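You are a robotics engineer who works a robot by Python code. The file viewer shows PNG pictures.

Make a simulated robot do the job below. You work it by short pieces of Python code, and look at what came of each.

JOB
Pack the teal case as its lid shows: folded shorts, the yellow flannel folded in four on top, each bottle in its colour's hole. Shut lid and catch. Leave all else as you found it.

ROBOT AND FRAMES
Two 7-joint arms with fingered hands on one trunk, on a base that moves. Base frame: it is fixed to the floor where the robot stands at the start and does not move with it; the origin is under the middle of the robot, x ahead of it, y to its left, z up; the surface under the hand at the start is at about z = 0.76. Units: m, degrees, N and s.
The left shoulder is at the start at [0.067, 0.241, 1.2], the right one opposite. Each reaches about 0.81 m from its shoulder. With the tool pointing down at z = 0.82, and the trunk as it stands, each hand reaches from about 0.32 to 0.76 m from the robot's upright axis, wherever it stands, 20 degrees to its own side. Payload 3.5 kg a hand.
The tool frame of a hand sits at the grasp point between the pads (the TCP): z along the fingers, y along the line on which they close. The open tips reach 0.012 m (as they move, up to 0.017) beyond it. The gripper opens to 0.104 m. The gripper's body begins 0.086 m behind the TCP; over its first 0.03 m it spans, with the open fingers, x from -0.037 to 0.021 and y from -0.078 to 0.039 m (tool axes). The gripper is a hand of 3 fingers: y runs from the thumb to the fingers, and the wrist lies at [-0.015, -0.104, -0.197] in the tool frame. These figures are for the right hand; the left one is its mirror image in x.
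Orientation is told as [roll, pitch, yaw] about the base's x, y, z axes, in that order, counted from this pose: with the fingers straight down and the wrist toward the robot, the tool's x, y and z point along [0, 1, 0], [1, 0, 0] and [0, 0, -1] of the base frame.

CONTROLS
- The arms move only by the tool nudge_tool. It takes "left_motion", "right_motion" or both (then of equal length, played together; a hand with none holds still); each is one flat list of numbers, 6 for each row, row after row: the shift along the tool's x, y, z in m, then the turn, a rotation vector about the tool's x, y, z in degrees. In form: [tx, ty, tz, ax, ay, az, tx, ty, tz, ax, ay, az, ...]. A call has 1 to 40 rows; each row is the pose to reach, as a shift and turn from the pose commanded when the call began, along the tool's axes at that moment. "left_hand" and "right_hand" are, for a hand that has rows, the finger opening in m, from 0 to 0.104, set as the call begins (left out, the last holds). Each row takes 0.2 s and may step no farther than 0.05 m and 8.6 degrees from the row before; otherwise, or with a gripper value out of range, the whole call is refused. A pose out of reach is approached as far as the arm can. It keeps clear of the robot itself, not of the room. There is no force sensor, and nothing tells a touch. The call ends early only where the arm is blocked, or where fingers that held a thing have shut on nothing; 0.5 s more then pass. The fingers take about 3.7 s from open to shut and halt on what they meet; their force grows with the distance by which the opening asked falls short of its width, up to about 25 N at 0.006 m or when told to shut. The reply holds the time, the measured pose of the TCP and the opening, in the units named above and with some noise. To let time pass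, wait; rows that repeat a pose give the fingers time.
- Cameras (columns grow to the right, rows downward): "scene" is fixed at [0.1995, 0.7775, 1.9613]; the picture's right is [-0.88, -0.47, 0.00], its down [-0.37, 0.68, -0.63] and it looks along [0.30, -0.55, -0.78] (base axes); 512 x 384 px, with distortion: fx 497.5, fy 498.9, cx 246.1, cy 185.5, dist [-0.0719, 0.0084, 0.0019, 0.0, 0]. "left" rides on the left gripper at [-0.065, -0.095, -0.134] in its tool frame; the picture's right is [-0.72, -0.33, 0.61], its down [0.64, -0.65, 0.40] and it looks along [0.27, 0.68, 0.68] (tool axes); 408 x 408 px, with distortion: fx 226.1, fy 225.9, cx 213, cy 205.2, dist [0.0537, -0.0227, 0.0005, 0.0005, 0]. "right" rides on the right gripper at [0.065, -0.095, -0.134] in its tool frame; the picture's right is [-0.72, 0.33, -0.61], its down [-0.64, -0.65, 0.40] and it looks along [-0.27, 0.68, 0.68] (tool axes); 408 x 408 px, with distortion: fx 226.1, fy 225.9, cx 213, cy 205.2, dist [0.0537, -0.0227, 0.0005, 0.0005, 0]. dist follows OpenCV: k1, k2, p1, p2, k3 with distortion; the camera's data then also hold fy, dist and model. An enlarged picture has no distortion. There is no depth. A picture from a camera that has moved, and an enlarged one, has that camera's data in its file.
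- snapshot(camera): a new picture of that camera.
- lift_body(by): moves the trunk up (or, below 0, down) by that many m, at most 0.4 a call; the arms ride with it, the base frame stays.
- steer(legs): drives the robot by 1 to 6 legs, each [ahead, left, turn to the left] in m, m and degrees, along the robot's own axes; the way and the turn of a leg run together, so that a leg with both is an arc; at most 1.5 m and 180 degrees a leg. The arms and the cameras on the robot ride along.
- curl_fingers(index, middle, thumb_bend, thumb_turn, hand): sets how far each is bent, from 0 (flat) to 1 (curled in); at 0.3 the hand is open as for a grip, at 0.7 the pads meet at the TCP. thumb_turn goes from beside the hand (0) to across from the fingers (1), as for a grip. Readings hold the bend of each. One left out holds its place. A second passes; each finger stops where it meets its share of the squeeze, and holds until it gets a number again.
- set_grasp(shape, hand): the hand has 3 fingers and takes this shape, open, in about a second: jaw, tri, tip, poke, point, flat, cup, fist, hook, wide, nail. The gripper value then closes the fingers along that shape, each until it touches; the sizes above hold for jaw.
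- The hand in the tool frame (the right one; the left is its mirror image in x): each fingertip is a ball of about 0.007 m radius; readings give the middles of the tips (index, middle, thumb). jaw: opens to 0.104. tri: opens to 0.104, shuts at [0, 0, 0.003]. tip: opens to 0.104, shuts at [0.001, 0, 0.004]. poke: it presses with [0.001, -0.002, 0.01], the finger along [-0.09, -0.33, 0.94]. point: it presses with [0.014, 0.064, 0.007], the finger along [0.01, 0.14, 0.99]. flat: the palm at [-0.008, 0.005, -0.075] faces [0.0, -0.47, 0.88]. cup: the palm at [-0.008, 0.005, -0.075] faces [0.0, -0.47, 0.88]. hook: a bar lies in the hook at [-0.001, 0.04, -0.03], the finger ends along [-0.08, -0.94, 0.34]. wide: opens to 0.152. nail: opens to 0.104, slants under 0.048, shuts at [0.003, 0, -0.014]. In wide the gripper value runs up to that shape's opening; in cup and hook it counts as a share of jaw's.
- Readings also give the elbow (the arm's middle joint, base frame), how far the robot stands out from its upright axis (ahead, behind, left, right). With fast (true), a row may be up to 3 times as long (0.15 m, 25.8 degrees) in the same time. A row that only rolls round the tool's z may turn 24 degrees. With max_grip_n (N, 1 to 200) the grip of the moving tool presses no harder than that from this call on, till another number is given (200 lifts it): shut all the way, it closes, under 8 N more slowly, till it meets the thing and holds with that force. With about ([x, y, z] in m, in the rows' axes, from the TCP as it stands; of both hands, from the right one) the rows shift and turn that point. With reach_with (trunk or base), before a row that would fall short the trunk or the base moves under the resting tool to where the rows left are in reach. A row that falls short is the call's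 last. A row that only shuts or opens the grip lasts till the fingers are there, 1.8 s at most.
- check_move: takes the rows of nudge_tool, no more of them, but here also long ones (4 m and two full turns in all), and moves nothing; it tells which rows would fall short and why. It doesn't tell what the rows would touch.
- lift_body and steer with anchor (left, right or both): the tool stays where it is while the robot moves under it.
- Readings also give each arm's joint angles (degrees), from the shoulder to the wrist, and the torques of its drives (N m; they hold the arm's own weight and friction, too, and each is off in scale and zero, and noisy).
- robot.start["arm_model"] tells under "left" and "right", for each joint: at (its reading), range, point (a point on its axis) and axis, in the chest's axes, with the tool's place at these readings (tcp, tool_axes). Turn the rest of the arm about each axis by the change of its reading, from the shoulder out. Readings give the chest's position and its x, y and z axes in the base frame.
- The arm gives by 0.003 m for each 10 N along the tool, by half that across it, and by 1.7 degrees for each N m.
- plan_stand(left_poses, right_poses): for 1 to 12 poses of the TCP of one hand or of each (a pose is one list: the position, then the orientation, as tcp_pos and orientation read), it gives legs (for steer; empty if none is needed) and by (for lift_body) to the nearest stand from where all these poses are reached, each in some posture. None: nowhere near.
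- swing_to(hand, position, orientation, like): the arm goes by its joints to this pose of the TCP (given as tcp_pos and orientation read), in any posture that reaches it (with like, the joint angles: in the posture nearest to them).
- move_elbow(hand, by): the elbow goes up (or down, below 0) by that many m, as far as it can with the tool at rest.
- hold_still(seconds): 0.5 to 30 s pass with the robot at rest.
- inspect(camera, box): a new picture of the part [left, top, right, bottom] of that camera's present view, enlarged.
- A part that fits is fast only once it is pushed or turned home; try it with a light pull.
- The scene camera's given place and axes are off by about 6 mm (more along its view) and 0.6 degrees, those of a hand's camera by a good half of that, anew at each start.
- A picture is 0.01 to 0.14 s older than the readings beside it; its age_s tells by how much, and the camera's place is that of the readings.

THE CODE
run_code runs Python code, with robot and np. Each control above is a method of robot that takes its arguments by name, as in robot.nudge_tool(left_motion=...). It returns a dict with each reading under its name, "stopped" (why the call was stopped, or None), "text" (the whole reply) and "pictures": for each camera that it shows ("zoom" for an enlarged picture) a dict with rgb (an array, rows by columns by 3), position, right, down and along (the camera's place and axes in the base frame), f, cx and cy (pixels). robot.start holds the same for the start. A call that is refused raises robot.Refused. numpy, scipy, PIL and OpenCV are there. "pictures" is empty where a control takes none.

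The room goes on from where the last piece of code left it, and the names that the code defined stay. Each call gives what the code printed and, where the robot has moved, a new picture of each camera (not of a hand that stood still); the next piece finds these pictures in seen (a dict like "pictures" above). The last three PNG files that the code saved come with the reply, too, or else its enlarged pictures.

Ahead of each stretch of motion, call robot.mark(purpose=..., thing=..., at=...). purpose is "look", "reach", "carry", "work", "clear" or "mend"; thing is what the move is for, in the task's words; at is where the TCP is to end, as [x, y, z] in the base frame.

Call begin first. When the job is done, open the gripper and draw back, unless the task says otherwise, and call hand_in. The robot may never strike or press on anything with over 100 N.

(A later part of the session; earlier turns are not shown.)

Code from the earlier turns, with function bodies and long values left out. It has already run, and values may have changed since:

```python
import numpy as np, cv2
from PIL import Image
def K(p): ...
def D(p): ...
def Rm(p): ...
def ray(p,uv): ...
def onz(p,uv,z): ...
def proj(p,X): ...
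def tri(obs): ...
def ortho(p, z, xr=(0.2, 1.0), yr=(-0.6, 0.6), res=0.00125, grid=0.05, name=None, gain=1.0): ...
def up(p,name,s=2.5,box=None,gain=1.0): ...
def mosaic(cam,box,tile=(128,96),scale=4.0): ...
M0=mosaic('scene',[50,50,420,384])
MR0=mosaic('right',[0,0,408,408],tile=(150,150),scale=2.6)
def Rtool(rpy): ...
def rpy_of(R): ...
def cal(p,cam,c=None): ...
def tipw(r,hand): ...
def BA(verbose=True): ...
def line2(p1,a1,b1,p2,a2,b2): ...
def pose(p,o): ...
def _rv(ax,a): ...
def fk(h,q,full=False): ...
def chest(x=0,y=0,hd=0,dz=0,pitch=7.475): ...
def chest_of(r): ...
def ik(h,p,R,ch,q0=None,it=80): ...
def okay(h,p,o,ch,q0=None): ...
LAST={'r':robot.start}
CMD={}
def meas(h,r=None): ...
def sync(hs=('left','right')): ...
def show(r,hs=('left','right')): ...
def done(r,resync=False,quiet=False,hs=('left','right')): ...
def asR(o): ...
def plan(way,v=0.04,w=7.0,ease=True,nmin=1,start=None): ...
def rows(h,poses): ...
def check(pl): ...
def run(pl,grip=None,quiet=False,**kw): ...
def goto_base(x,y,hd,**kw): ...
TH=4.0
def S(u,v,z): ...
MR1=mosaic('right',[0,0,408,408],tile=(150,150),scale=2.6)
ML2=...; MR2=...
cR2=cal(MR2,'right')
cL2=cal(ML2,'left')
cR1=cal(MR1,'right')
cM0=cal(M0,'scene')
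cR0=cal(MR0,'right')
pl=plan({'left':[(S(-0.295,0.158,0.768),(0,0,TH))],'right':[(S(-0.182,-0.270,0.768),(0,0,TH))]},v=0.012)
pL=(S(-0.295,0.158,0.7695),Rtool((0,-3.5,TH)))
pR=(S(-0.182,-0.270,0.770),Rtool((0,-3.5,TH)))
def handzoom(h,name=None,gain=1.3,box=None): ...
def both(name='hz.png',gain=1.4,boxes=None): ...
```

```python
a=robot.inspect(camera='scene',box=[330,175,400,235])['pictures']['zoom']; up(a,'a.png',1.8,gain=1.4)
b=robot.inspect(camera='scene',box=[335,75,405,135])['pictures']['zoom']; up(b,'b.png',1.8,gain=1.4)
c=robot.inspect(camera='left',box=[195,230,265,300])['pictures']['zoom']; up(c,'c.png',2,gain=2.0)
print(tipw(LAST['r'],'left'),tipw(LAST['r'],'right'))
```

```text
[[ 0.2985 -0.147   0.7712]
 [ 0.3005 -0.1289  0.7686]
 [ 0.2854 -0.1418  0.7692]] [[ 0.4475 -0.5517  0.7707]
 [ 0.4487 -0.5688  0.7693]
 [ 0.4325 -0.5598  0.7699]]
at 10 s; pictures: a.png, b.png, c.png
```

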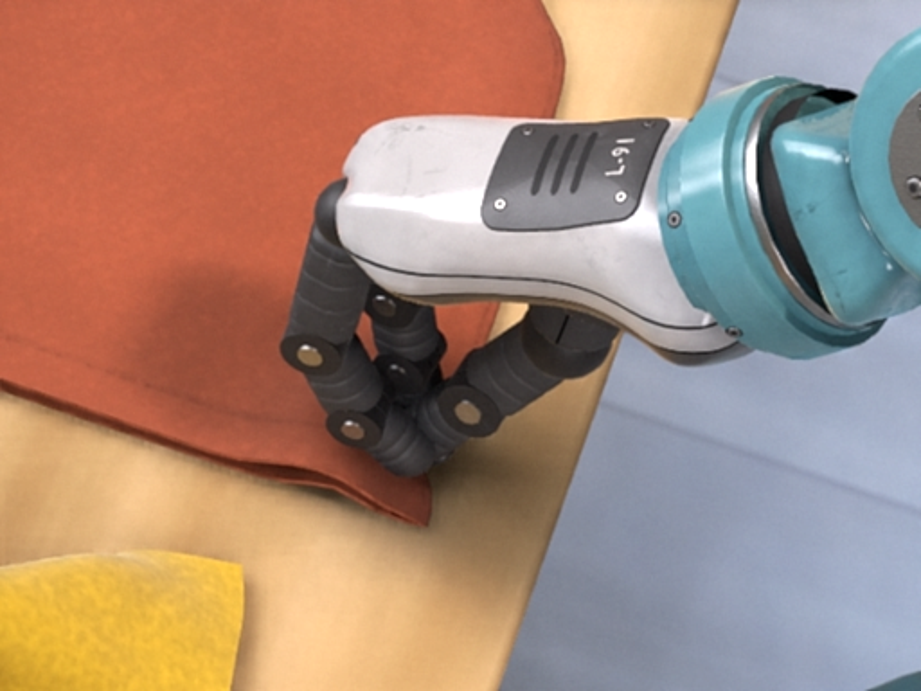

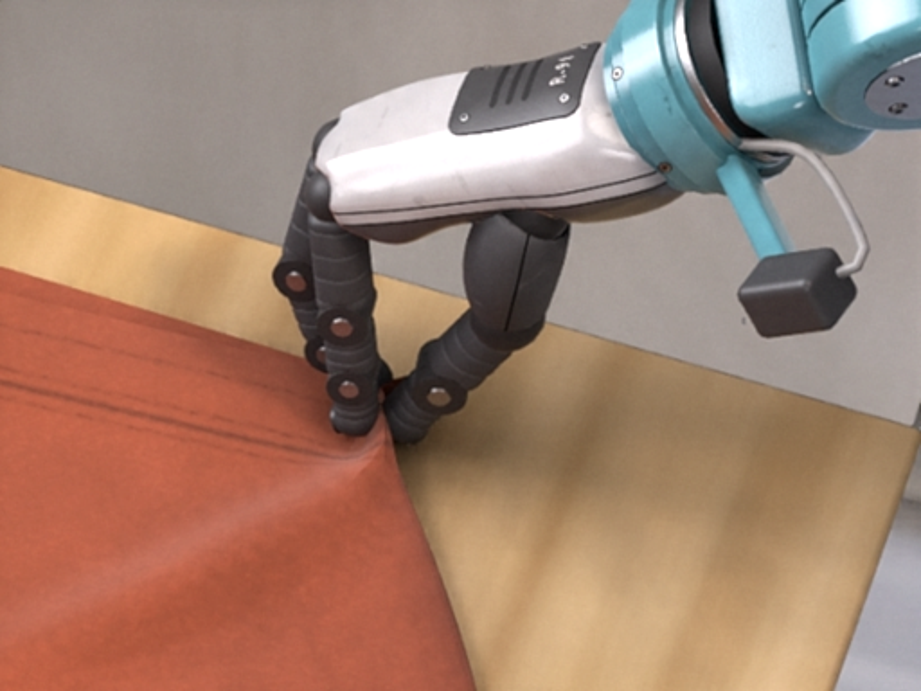

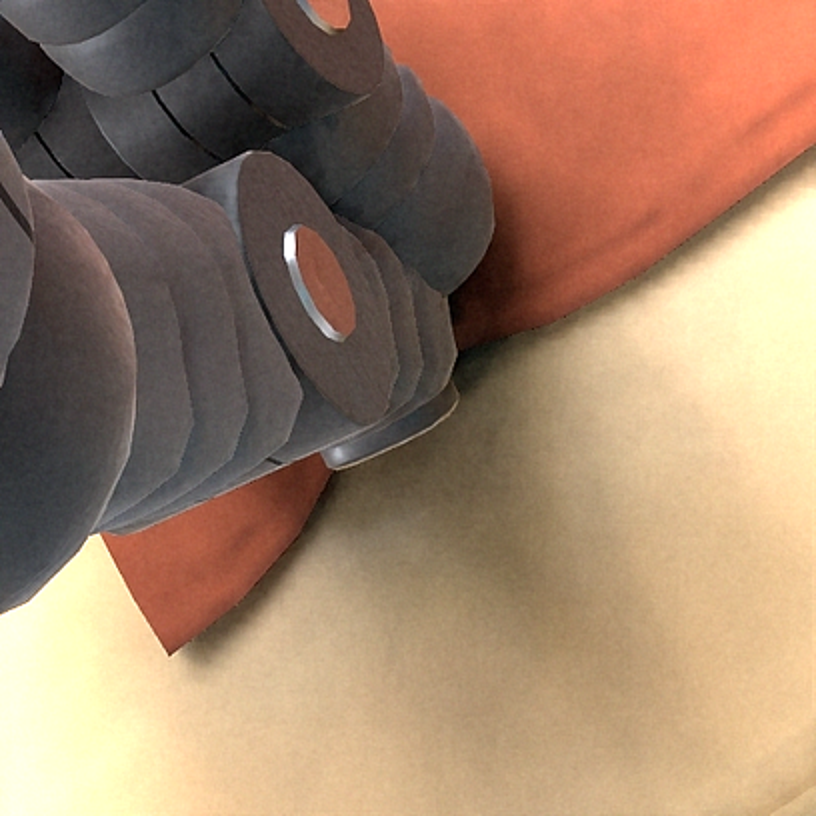

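```python
robot.mark(purpose='work',thing='shorts',at=[float(x) for x in S(-0.29,0.158,0.80)])
pl=plan({'left':[(S(-0.293,0.158,0.803),(0,0,TH))],'right':[(S(-0.181,-0.270,0.795),(0,0,TH))]},v=0.012)
r=run(pl); both()
```

```text
t 11.3 stopped None base [-0.0233, -0.3603, 4.5] chest [0.0264, -0.3597, 1.2026]
  left [0.3022, -0.1392, 0.803] [-0.2, -0.1, 3.8] gap 0.0 bend [0.71, 0.72, 0.72, 1.0] 
     tips [[-0.0089, -0.0002, 0.003], [0.0125, 0.0003, 0.0017], [0.0007, -0.0036, 0.0006]] 
     q [-10.3, 27.0, -21.1, 138.2, -2.7, -78.9, 34.0] tq [3.97, 2.64, 0.61, 6.26, -0.3, 0.26, -0.04] elb [-0.039, 0.005, 0.931]
  right [0.4446, -0.5587, 0.7958] [-0.2, 0.0, 3.9] gap 0.0 bend [0.7, 0.72, 0.68, 1.0] 
     tips [[0.0067, 0.0018, 0.0045], [-0.011, -0.0003, 0.004], [0.0006, -0.0112, 0.0028]] 
     q [11.0, 30.3, -22.7, 118.4, 10.2, -75.9, 33.6] tq [8.82, 3.65, 4.52, 2.62, -0.55, 0.35, 0.06] elb [0.117, -0.737, 0.936]
   err left [-0.3  1.3  0. ]
   err right [0.5 1.  0.8]
at 11 s; pictures: scene, right, left, hz.png
```

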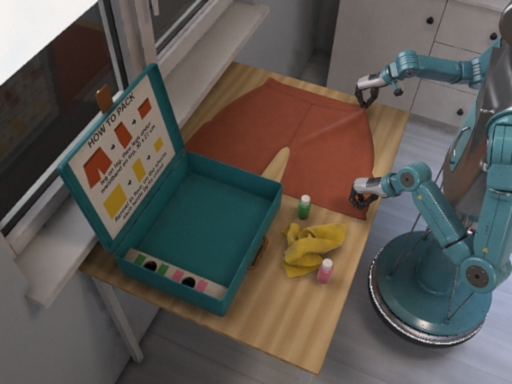

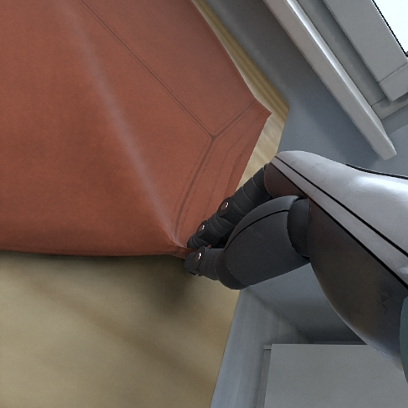

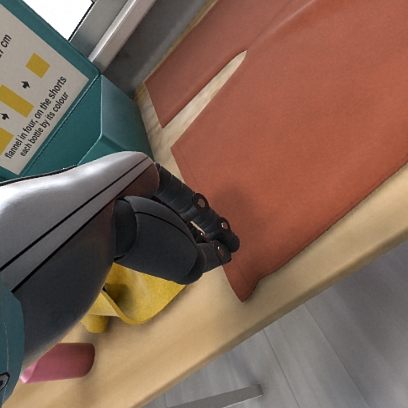

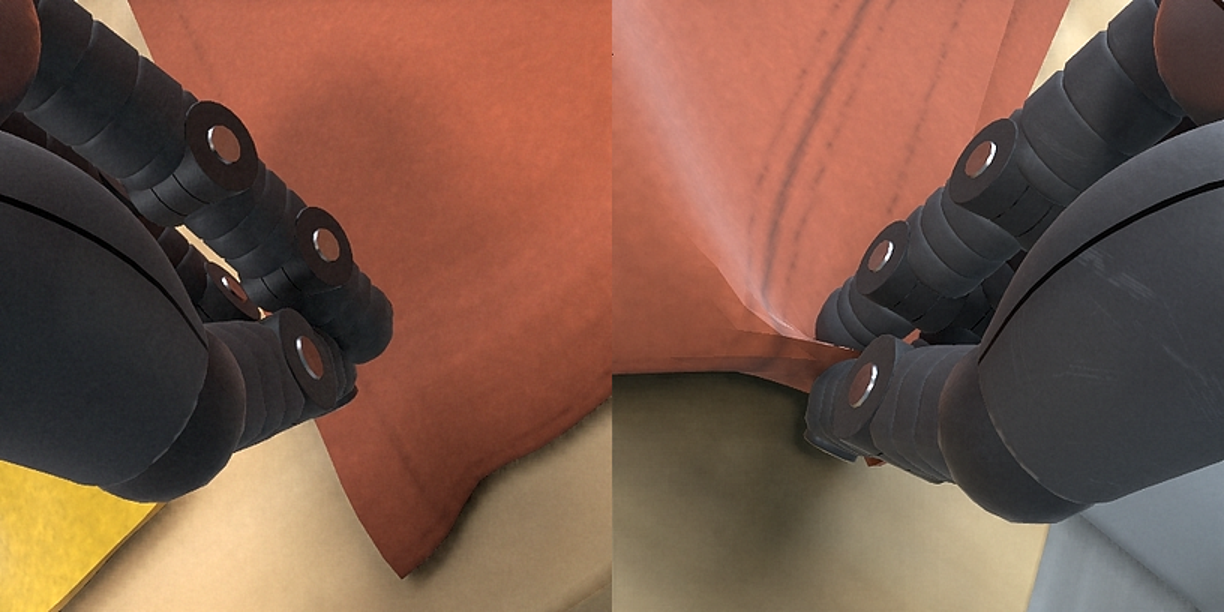

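```python
robot.mark(purpose='mend',thing='shorts',at=[0.325,-0.143,0.772])
a=S(-0.288,0.153,0.80); b=S(-0.288,0.153,0.772)
o=Rtool((0,-1.5,TH))
pl={'left':[(a,o)]*9+[(a+(b-a)*t,o) for t in (0.3,0.6,0.85,1)]}
r=run(pl,grip={'left':0.06}); print(tipw(r,'left'))
handzoom('left','a.png',gain=1.5)
```

```text
t 14.3 stopped None base [-0.0233, -0.3603, 4.5] chest [0.0262, -0.3598, 1.2024]
  left [0.3078, -0.1442, 0.7728] [-0.1, -1.6, 3.8] gap 0.0617 bend [0.47, 0.47, 0.46, 0.99] 
     tips [[-0.0054, 0.037, 0.0037], [0.0119, 0.0365, 0.0043], [-0.0003, -0.0382, 0.0032]] 
     q [-11.4, 26.4, -23.4, 132.2, -6.7, -71.3, 36.0] tq [2.77, 3.92, 0.75, 5.34, -0.09, 0.15, -0.1] elb [-0.044, 0.0, 0.931]
   err left [-0.   1.   0.8]
[[ 0.3452 -0.1471  0.7701]
 [ 0.3435 -0.1299  0.7695]
 [ 0.2698 -0.147   0.7685]]
at 14 s; pictures: scene, left, a.png
```

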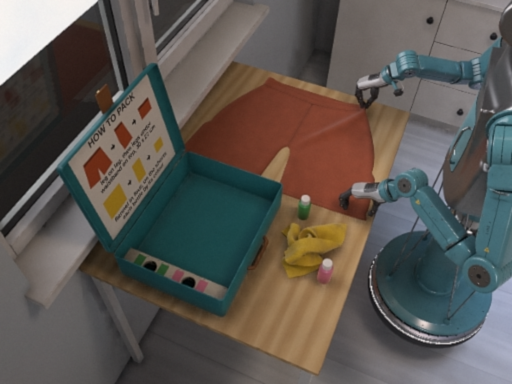

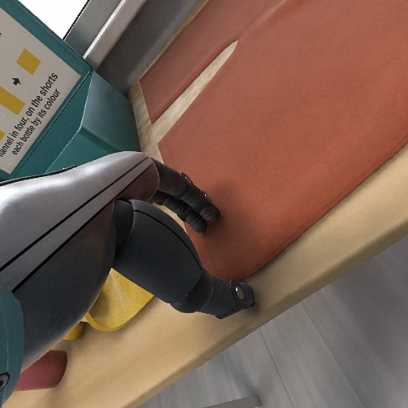

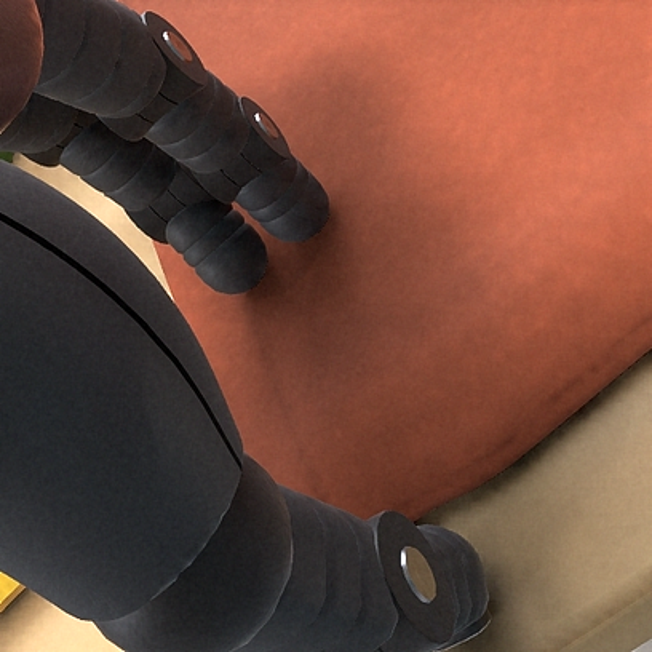

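```python
o=Rtool((0,-4,TH))
pl={'left':[(S(-0.288+0.014*t,0.153,0.7712),o) for t in (0,0.2,0.4,0.6,0.8,1.0)]}
r=run(pl,grip={'left':0.03}); print(tipw(r,'left'))
handzoom('left','a.png',gain=1.5)
b=robot.inspect(camera='scene',box=[325,175,395,235])['pictures']['zoom']; up(b,'b.png',1.6,gain=1.4)
```

```text
t 16.0 stopped None base [-0.0233, -0.3603, 4.5] chest [0.0263, -0.3598, 1.2024]
  left [0.3217, -0.143, 0.7721] [-0.2, -3.8, 3.9] gap 0.015 bend [0.71, 0.7, 0.63, 1.0] 
     tips [[-0.0051, 0.0068, 0.0016], [0.0109, 0.0086, 0.0011], [-0.0002, -0.011, 0.0014]] 
     q [-10.4, 25.9, -23.2, 130.5, -7.6, -68.6, 36.2] tq [2.45, 3.35, 0.44, 5.0, -0.23, 0.12, -0.06] elb [-0.04, -0.001, 0.929]
   err left [-0.1  1.2  0.9]
[[ 0.3289 -0.1476  0.771 ]
 [ 0.3296 -0.1315  0.7715]
 [ 0.3109 -0.1439  0.77  ]]
at 16 s; pictures: scene, left, a.png, b.png
```

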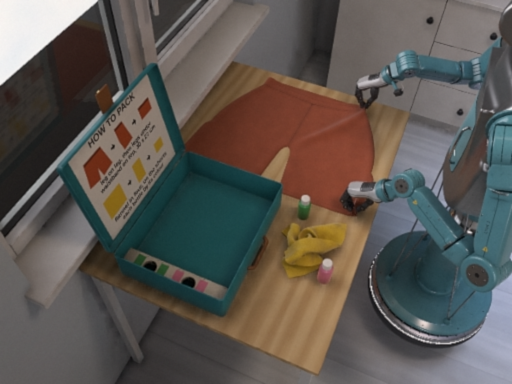

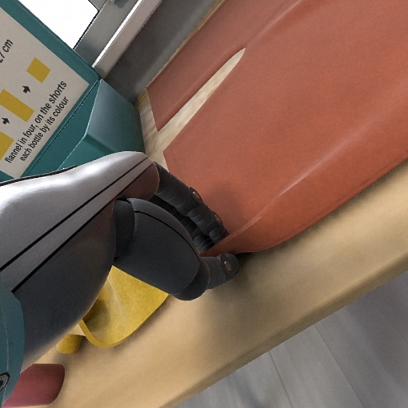

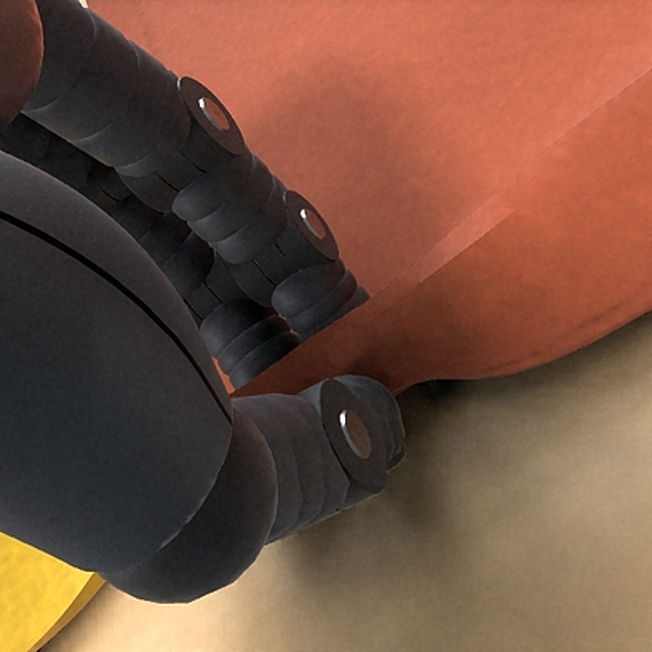

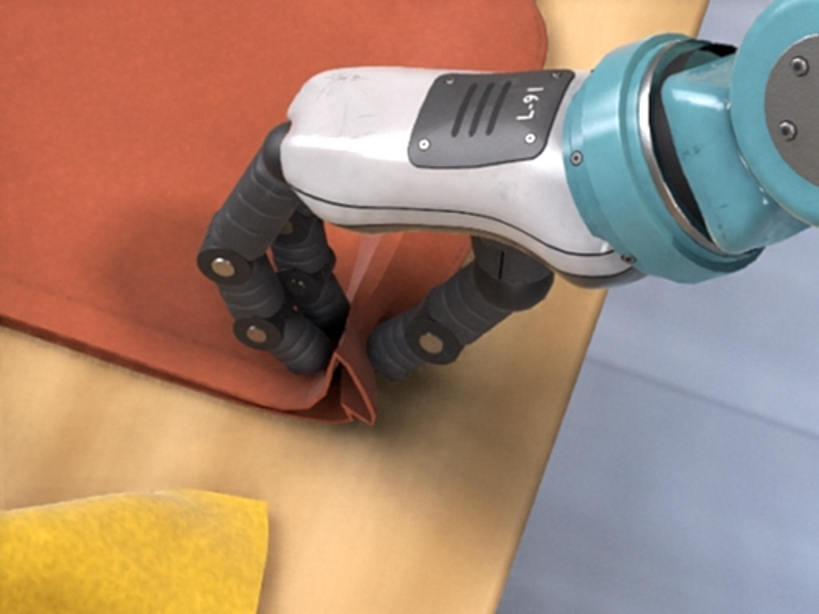

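```python
robot.mark(purpose='work',thing='shorts',at=[float(x) for x in S(-0.245,0.153,0.86)])
pl=plan({'left':[(S(-0.27,0.153,0.80),(0,0,TH)),(S(-0.245,0.153,0.865),(0,5,TH))],'right':[(S(-0.181,-0.270,0.797),(0,0,TH)),(S(-0.172,-0.270,0.815),(0,0,TH))]},v=0.016)
pl={h:[CMD[h]]*4+pl[h] for h in pl}
c=check(pl)
if 'short' not in c['text']:
    r=run(pl,grip={'left':0}); both()
```

```text
12 rows: every row is in reach
left fingertips at the last pose, as now bent (base frame): [[0.358, -0.146, 0.862], [0.358, -0.13, 0.862], [0.337, -0.142, 0.865]]
right fingertips at the last pose, as now bent (base frame): [[0.454, -0.551, 0.811], [0.454, -0.567, 0.811], [0.442, -0.558, 0.811]]
t 19.4 stopped None base [-0.0233, -0.3603, 4.5] chest [0.0263, -0.3598, 1.2028]
  left [0.3501, -0.141, 0.8649] [0.0, 4.9, 3.8] gap 0.0 bend [0.71, 0.71, 0.67, 1.0] 
     tips [[-0.0065, 0.0013, 0.0034], [0.0116, 0.001, 0.0047], [-0.0001, -0.0134, 0.0039]] 
     q [10.0, 22.3, -19.7, 136.8, 8.7, -101.1, 29.7] tq [7.55, 2.89, 1.18, 5.45, -0.27, 0.17, -0.1] elb [0.0599, -0.01, 0.919]
  right [0.4526, -0.558, 0.8157] [-0.2, 0.0, 3.9] gap 0.0 bend [0.7, 0.71, 0.68, 1.0] 
     tips [[0.0067, 0.0018, 0.0045], [-0.0086, 0.0006, 0.0037], [0.001, -0.0104, 0.0039]] 
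     q [14.2, 31.0, -23.0, 119.6, 12.3, -79.3, 33.9] tq [9.37, 3.9, 5.24, 2.72, -0.62, 0.45, 0.06] elb [0.131, -0.739, 0.941]
   err left [-0.6  1.2 -0.1]
   err right [-0.5  1.   0.7]
at 19 s; pictures: scene, right, left, hz.png
```

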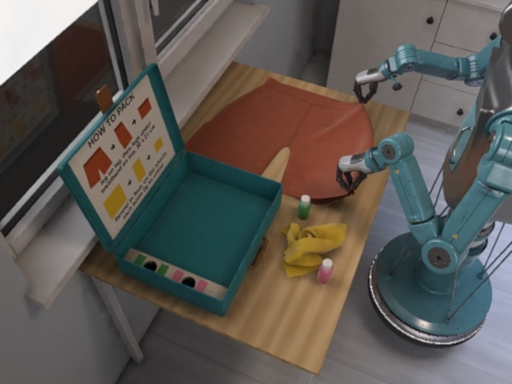

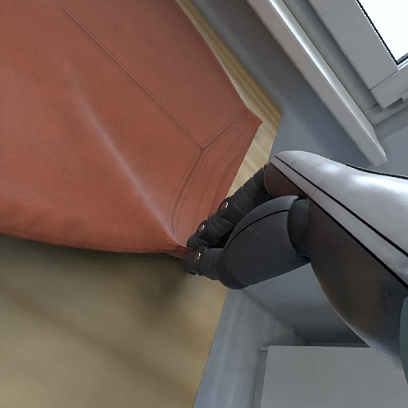

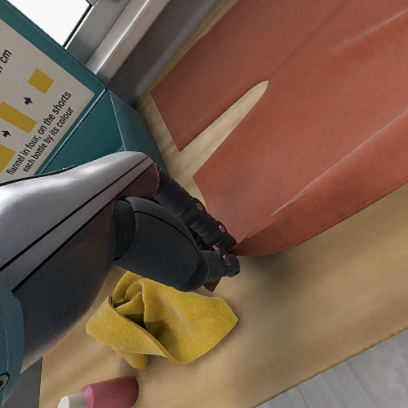

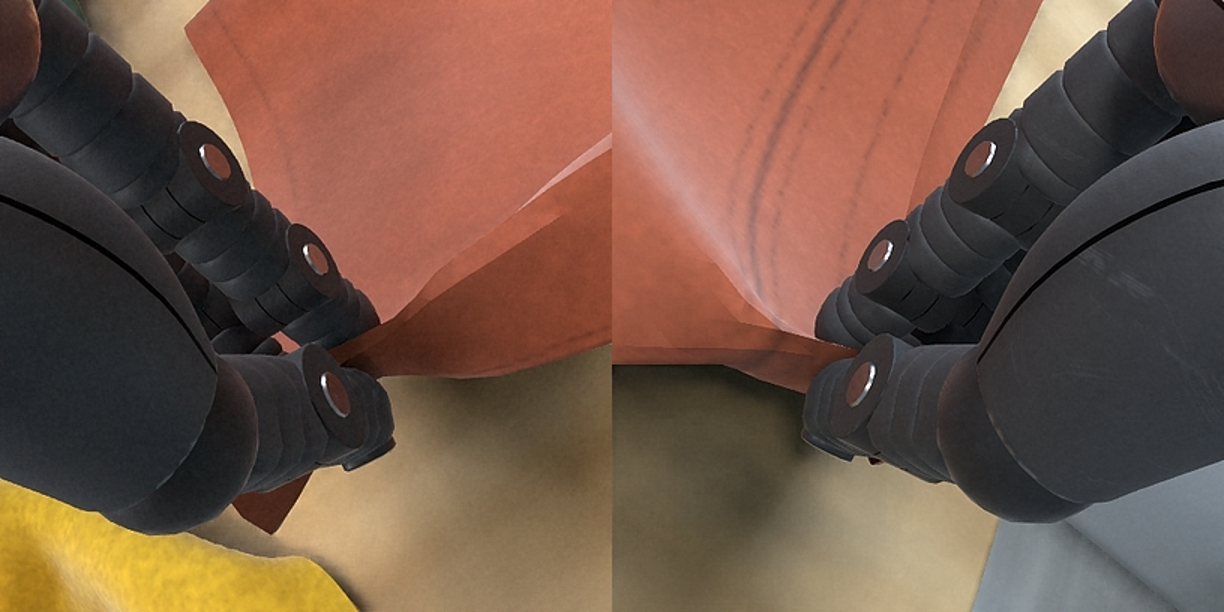

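```python
robot.mark(purpose='work',thing='shorts',at=[0.145,-0.155,0.865])
r=done(robot.steer(legs=[[-0.205,0,0]]),resync=True)
def top(name='o1.png',z=None,box=[150,50,420,250],xr=(0.2,1.0),yr=(-0.68,0.12),res=0.00085,gain=1.3,scale=4.0,tile=(128,96)):
    M=cal(mosaic('scene',box,tile=tile,scale=scale),'scene'); ortho(M,z or 0.764,xr=xr,yr=yr,res=res,name=name,gain=gain); return M
M=top(xr=(0.05,0.95),box=[150,50,470,260])
```

```text
t 21.3 stopped None base [-0.227, -0.3774, 3.9] chest [-0.1782, -0.3746, 1.2028]
  left [0.1465, -0.1558, 0.8645] [0.0, 4.9, 3.8] gap 0.0 bend [0.71, 0.71, 0.67, 1.0] 
     tips [[-0.0059, -0.0004, 0.0031], [0.0116, 0.001, 0.0047], [-0.0001, -0.0134, 0.0039]] 
     q [10.0, 22.3, -19.7, 136.7, 8.6, -100.9, 29.7] tq [8.12, 2.68, 1.22, 5.12, -0.25, 0.25, -0.09] elb [-0.1441, -0.025, 0.919]
  right [0.2482, -0.573, 0.8157] [-0.2, 0.0, 3.9] gap 0.0 bend [0.7, 0.71, 0.68, 1.0] 
     tips [[0.0067, 0.0018, 0.0045], [-0.0086, 0.0006, 0.0037], [0.001, -0.0104, 0.0039]] 
     q [14.2, 31.0, -23.0, 119.5, 12.3, -79.2, 33.9] tq [9.83, 3.71, 4.94, 2.88, -0.59, 0.39, 0.06] elb [-0.073, -0.754, 0.941]
at 21 s; pictures: scene, right, left, o1.png
```

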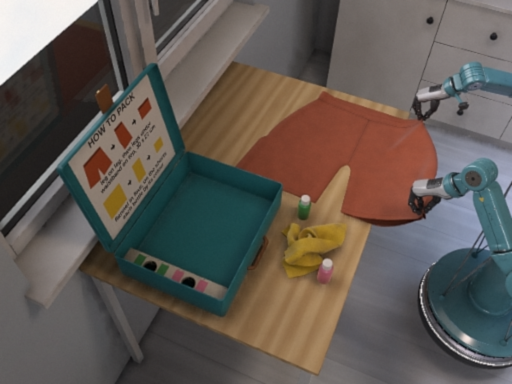

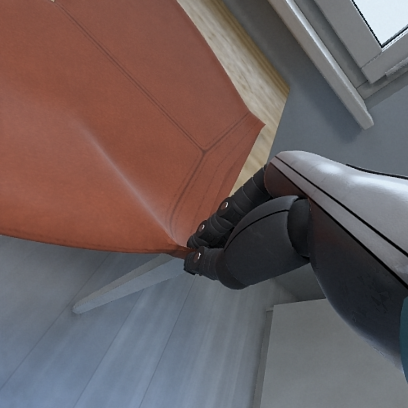

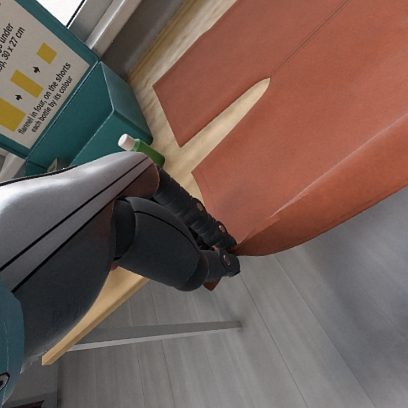

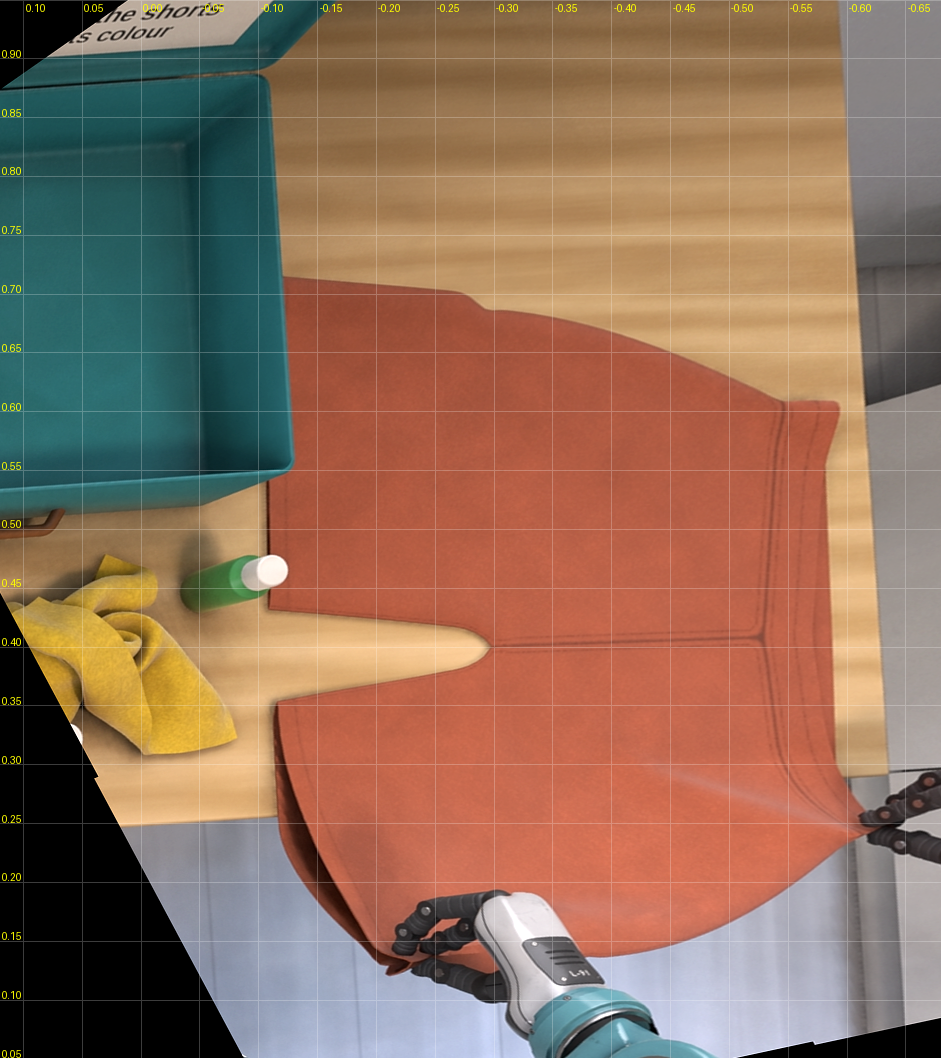

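```python
Lp=cal(seen['left'],'left')
print('far hem out/in, near in',[onz(Lp,uv,0.763)[:2] for uv in [(152,85),(180,147),(191,173)]],'crotch',onz(Lp,(270,78),0.763))
TH=2.5; U=np.array([np.cos(np.radians(TH)),np.sin(np.radians(TH)),0]); V=np.array([-U[1],U[0],0]); C0=np.array([0.400,-0.297,0])
pl=plan({'left':[(S(-0.19,0.153,0.935),(0,8,3)),(S(-0.10,0.155,0.998),(0,12,3))],'right':[(S(-0.135,-0.270,0.865),(0,6,3)),(S(-0.095,-0.268,0.905),(0,12,3))]},v=0.028)
c=check(pl)
ch=chest(0.0,-0.36,4)
for h,p,q in (('left',S(0.27,0.155,0.785),LAST['r']['left_joint angles']),('right',S(0.18,-0.27,0.785),LAST['r']['right_joint angles'])):
    print(h,p,[(pt,okay(h,p,(0,pt,3),ch,q)) for pt in (-10,0,10,20,30)])
if 'short' not in c['text']:
    robot.mark(purpose='work',thing='shorts',at=[float(x) for x in S(0.10,0.155,0.998)])
    r=run(pl,quiet=True)
    r=done(robot.steer(legs=[[0.205,0,0]]),resync=True)
    up(mosaic('scene',[200,60,440,260]),'a.png',1,gain=1.3)
```

```text
far hem out/in, near in [array([ 0.7269, -0.1043]), array([ 0.4328, -0.1098]), array([ 0.3549, -0.11  ])] crotch [ 0.3974 -0.2979  0.763 ]
9 rows: every row is in reach
left fingertips at the last pose, as now bent (base frame): [[0.293, -0.153, 0.995], [0.293, -0.135, 0.993], [0.28, -0.148, 0.997]]
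right fingertips at the last pose, as now bent (base frame): [[0.318, -0.562, 0.9], [0.317, -0.578, 0.901], [0.305, -0.568, 0.903]]
left [ 0.663  -0.1304  0.785 ] [(-10, np.True_), (0, np.True_), (10, np.True_), (20, np.False_), (30, np.False_)]
right [ 0.5916 -0.5589  0.785 ] [(-10, np.True_), (0, np.True_), (10, np.True_), (20, np.True_), (30, np.True_)]
   err left [-0.3 -0.6  0.1]
   err right [-0.5  0.5 -0.5]
t 27.4 stopped None base [-0.0198, -0.3643, 4.0] chest [0.0258, -0.3598, 1.2025]
  left [0.4969, -0.1321, 0.9977] [0.0, 12.0, 3.0] gap 0.0 bend [0.71, 0.71, 0.67, 1.0] 
     tips [[-0.0074, -0.0002, 0.0025], [0.0116, 0.001, 0.0047], [-0.0011, -0.0129, 0.0042]] 
     q [59.9, 26.2, -32.9, 102.8, 38.5, -109.9, 36.8] tq [18.29, 2.99, 2.7, 3.6, -0.28, 0.15, -0.1] elb [0.253, 0.017, 1.05]
  right [0.5207, -0.5541, 0.9045] [-0.2, 12.1, 2.8] gap 0.0 bend [0.7, 0.71, 0.68, 1.0] 
     tips [[0.0073, 0.0016, 0.0043], [-0.0086, 0.0006, 0.0037], [0.0007, -0.0119, 0.0036]] 
     q [42.0, 24.4, -22.8, 103.0, 26.0, -101.7, 27.4] tq [16.09, 3.1, 5.2, 2.57, -0.41, 0.24, 0.08] elb [0.251, -0.699, 0.985]
at 28 s; pictures: scene, right, left, a.png
```

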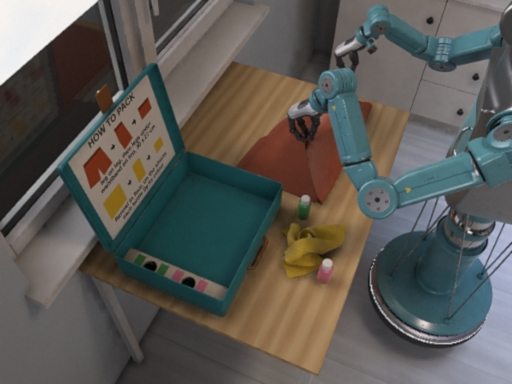

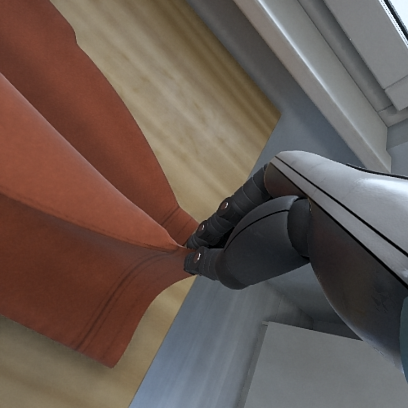

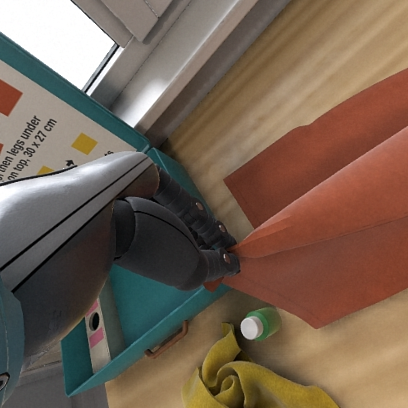

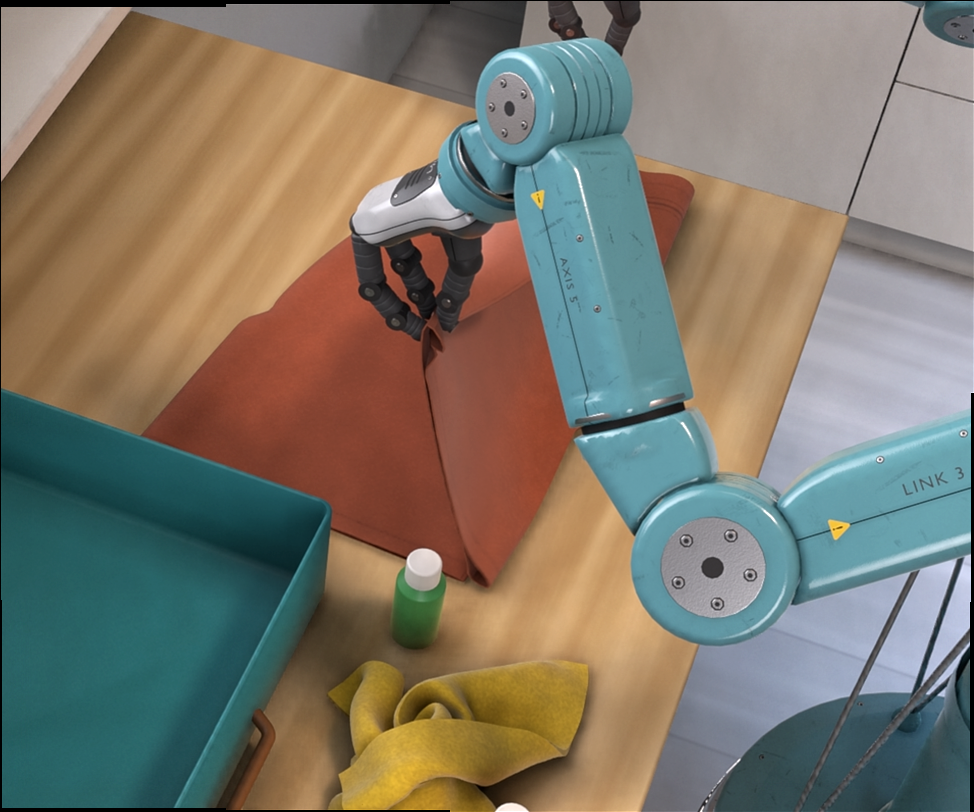

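```python
MRa=mosaic('right',[0,0,300,408],tile=(150,150),scale=2.6); up(MRa,'mr.png',1,gain=1.5)
MLa=mosaic('left',[130,60,408,408],tile=(150,150),scale=2.6); up(MLa,'ml.png',1,gain=1.5)
```

```text
at 28 s; pictures: mr.png, ml.png
```

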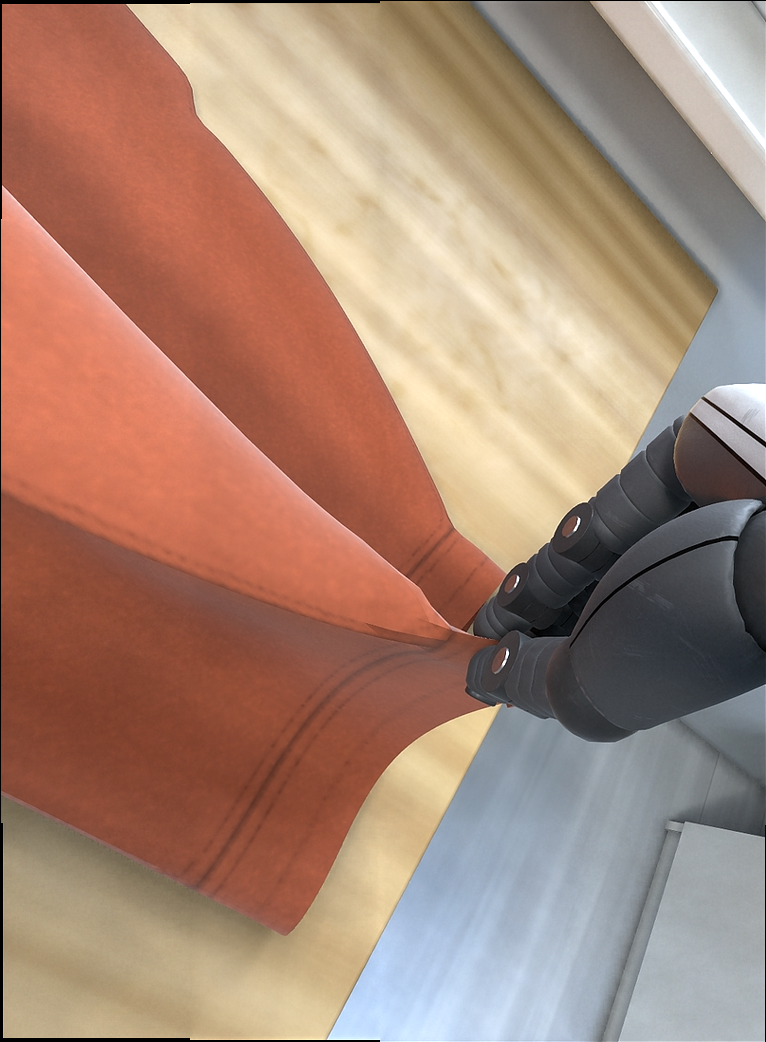

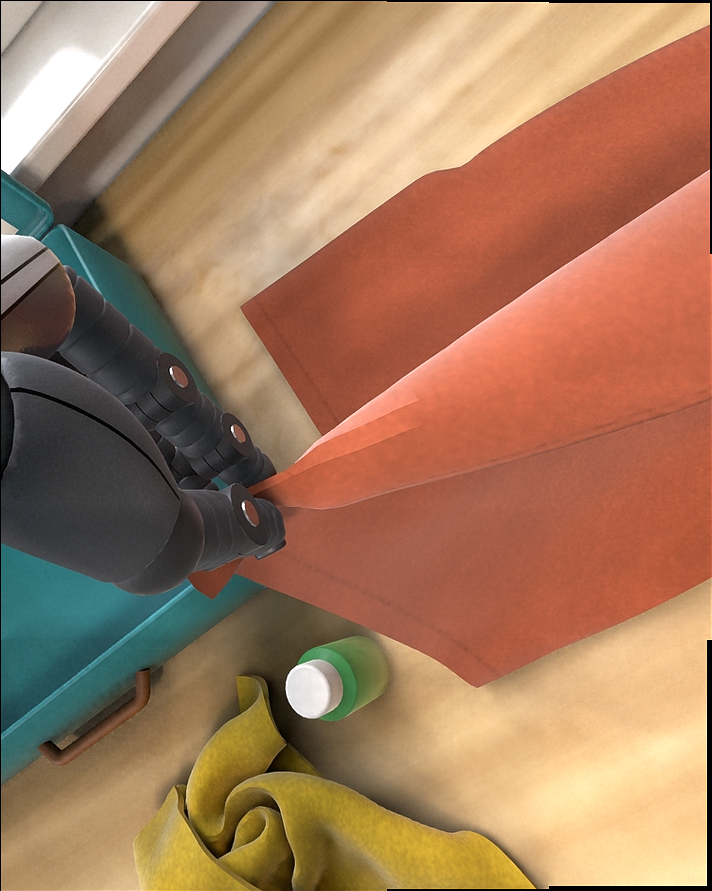

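```python
cl=cal(MLa,'left'); cr=cal(MRa,'right')
fh=onz(cl,(240,307),0.764); fn=onz(cr,(453,528),0.767)
print('far hem corner',fh,'waistband notch',fn,'hip notch',tri([(cl,(470,162)),(cr,(197,117))]))
def SV(p): d=np.array(p)-C0; return np.array([d@U,d@V,p[2]])
print(SV(fh),SV(fn))
uL=SV(fh)[0]-0.003-0.052; vL=SV(fh)[1]-0.031
uR=SV(fn)[0]-0.018; vR=SV(fn)[1]-0.017
print(uL,vL,uR,vR)
pl=plan({'left':[(S(0.20,vL,0.915),(0,10,3)),(S(uL-0.015,vL,0.835),(0,8,3)),(S(uL,vL,0.792),(0,6,3))],
         'right':[(S(0.155,vR,0.855),(0,10,3)),(S(uR-0.006,vR,0.81),(0,8,3)),(S(uR,vR,0.788),(0,6,3))]},v=0.024)
c=check(pl)
if 'short' not in c['text']:
    robot.mark(purpose='work',thing='shorts',at=[float(x) for x in S(uL,vL,0.792)])
    r=run(pl)
    M=top()
```

```text
far hem corner [ 0.7156 -0.1051  0.764 ] waistband notch [ 0.6065 -0.541   0.767 ] hip notch (array([ 0.6833, -0.2988,  0.7659]), array([0.0003, 0.0003]))
[0.3237 0.1779 0.764 ] [ 0.1957 -0.2527  0.767 ]
0.26867536272020287 0.14692560304808167 0.17769665952368963 -0.2697309063454673
13 rows: left hand would fall short: row 13 (row 13: the arm is stretched; short by 0.005 m and 0.0 degrees; the last pose is in reach with the trunk moved by -0.1 m; with reach_with the robot looks for a place from which the rows are in reach)
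left fingertips at the last pose, as now bent (base frame): [[0.662, -0.146, 0.789], [0.662, -0.127, 0.787], [0.648, -0.14, 0.79]]
right fingertips at the last pose, as now bent (base frame): [[0.589, -0.552, 0.784], [0.589, -0.568, 0.784], [0.577, -0.558, 0.786]]
at 28 s; pictures: scene
```

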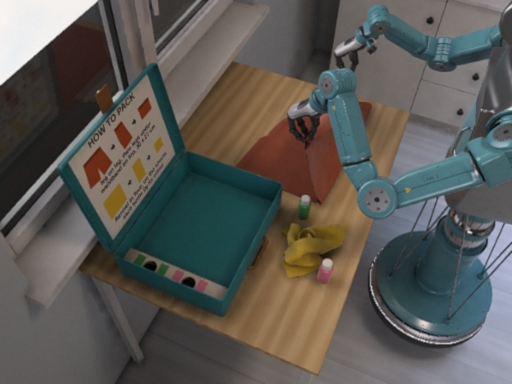

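```python
pl=plan({'left':[(S(0.20,vL,0.915),(0,8,3)),(S(uL-0.015,vL,0.835),(0,2,3)),(S(uL,vL,0.792),(0,-2,3))],
         'right':[(S(0.155,vR,0.855),(0,10,3)),(S(uR-0.006,vR,0.81),(0,8,3)),(S(uR,vR,0.788),(0,6,3))]},v=0.024)
c=check(pl)
if 'short' not in c['text']:
    robot.mark(purpose='work',thing='shorts',at=[float(x) for x in S(uL,vL,0.792)])
    r=run(pl)
    M=top()
```

```text
13 rows: every row is in reach
left fingertips at the last pose, as now bent (base frame): [[0.662, -0.146, 0.789], [0.662, -0.127, 0.787], [0.649, -0.14, 0.788]]
right fingertips at the last pose, as now bent (base frame): [[0.589, -0.552, 0.784], [0.589, -0.568, 0.784], [0.577, -0.558, 0.786]]
t 31.5 stopped None base [-0.0193, -0.3643, 4.0] chest [0.0259, -0.3597, 1.2021]
  left [0.6621, -0.1383, 0.793] [-0.2, -2.1, 2.9] gap 0.0 bend [0.71, 0.71, 0.67, 1.0] 
     tips [[-0.0065, -0.0007, 0.0028], [0.0116, 0.001, 0.0047], [0.0006, -0.0135, 0.0041]] 
     q [61.1, 8.8, -43.8, 40.9, 23.4, -47.3, 24.9] tq [20.37, 0.86, 1.52, 5.43, -0.21, 0.3, -0.05] elb [0.28, -0.073, 1.038]
  right [0.5894, -0.5588, 0.7886] [0.2, 6.0, 3.2] gap 0.0 bend [0.7, 0.71, 0.68, 1.0] 
     tips [[0.0073, 0.0016, 0.0043], [-0.0086, 0.0006, 0.0037], [0.0007, -0.0119, 0.0036]] 
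     q [40.1, 20.0, -25.9, 77.3, 19.5, -71.0, 21.1] tq [16.85, 1.83, 4.37, 2.65, -0.21, 0.4, 0.03] elb [0.246, -0.6771, 0.971]
   err left [0.1 0.2 1. ]
   err right [ 0.1 -0.1  0.6]
at 31 s; pictures: scene, right, left, o1.png
```

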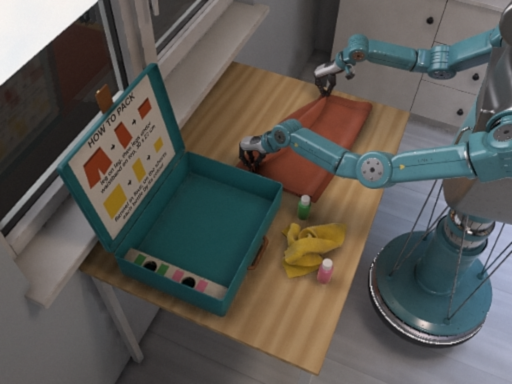

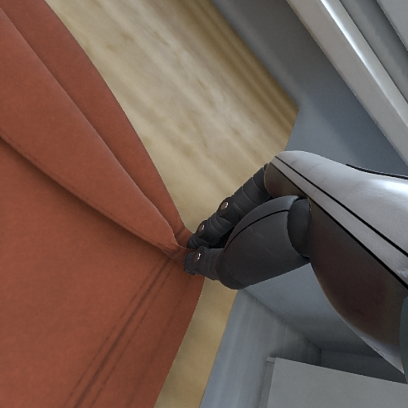

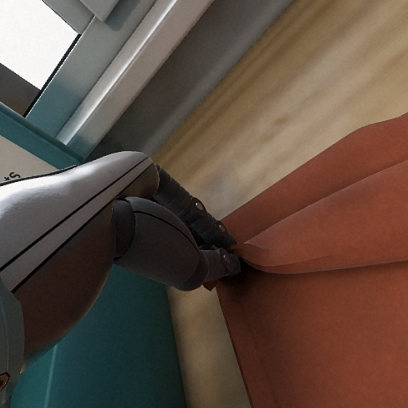

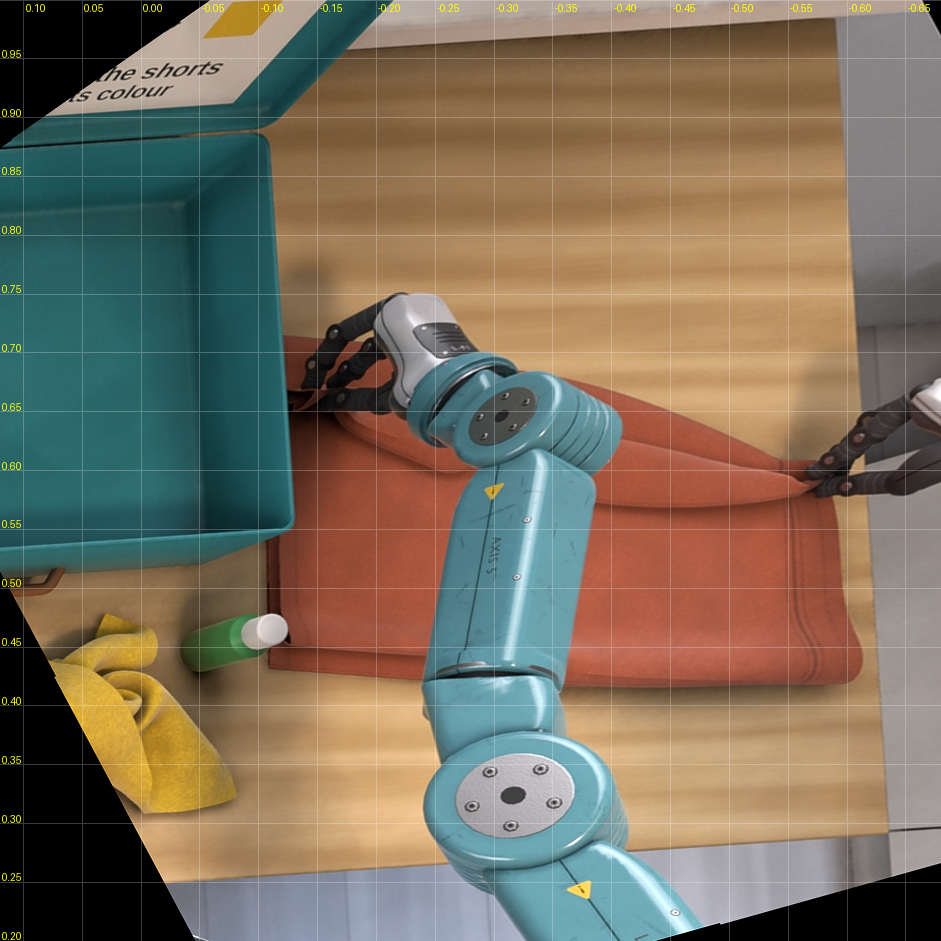

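```python
robot.mark(purpose='clear',thing='shorts',at=[float(x) for x in S(uL,vL,0.87)])
pl=plan({'left':[(S(uL+0.005,vL-0.01,0.87),(0,-2,3))],'right':[(S(uR+0.005,vR+0.01,0.87),(0,0,3))]},v=0.02)
pl={h:[CMD[h]]*5+pl[h] for h in pl}
r=run(pl,grip={'left':0.06,'right':0.06})
M=top()
```

```text
t 35.1 stopped None base [-0.0193, -0.3643, 4.0] chest [0.0258, -0.3598, 1.2029]
  left [0.6673, -0.1486, 0.8702] [-0.2, -2.1, 3.0] gap 0.0614 bend [0.47, 0.47, 0.46, 0.99] 
     tips [[-0.0061, 0.0377, 0.0039], [0.0108, 0.0369, 0.0044], [0.0001, -0.0378, 0.0038]] 
     q [64.9, 11.9, -44.4, 53.0, 25.3, -60.3, 27.7] tq [21.02, 0.79, 2.02, 5.7, -0.17, 0.34, -0.1] elb [0.287, -0.057, 1.056]
  right [0.5943, -0.5486, 0.8704] [-0.2, -0.2, 3.2] gap 0.0602 bend [0.47, 0.47, 0.47, 1.0] 
     tips [[0.0055, 0.0369, 0.0037], [-0.011, 0.0382, 0.0037], [-0.0006, -0.038, 0.0034]] 
     q [41.6, 21.6, -24.4, 90.8, 17.9, -79.5, 24.2] tq [16.24, 2.67, 5.24, 3.16, -0.27, 0.42, 0.08] elb [0.251, -0.685, 0.979]
   err left [-0.1 -0.3  0.2]
   err right [ 0.4 -0.1  0.4]
at 35 s; pictures: scene, right, left, o1.png
```

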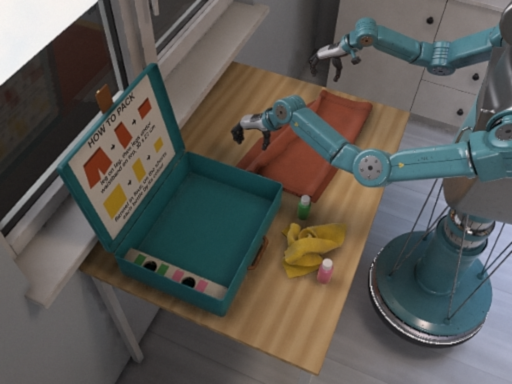

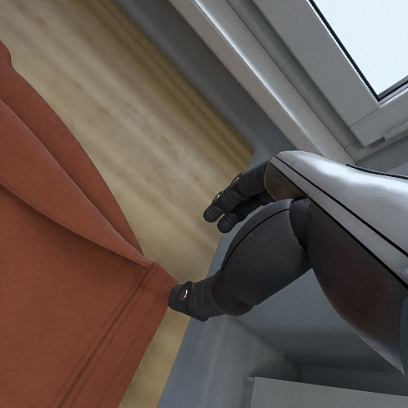

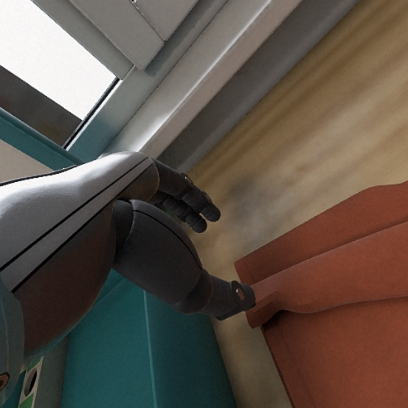

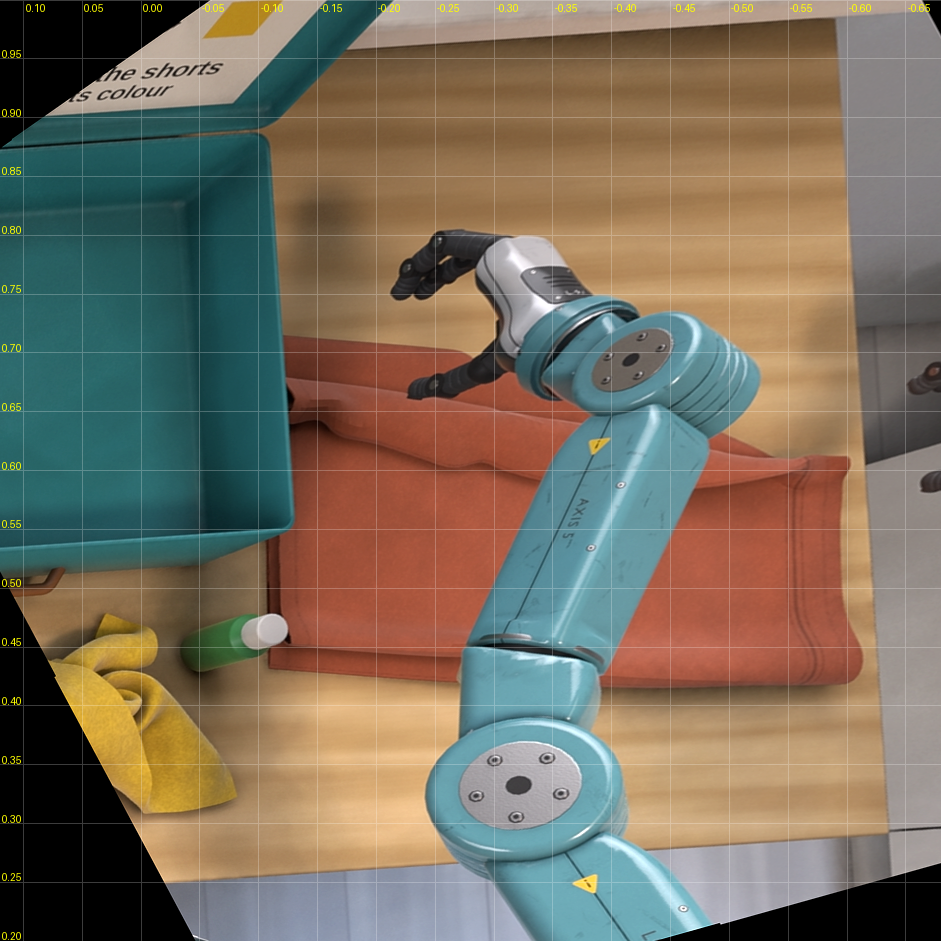

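```python
MRa=mosaic('right',[0,0,260,408],tile=(130,130),scale=3); up(MRa,'mr.png',1,gain=1.6)
MLa=mosaic('left',[200,130,408,408],tile=(104,104),scale=3.6); up(MLa,'ml.png',1,gain=2.0)
Ms=mosaic('scene',[220,80,380,210],tile=(85,64),scale=6); up(Ms,'ms.png',1,gain=1.5)
```

```text
at 35 s; pictures: mr.png, ml.png, ms.png
```

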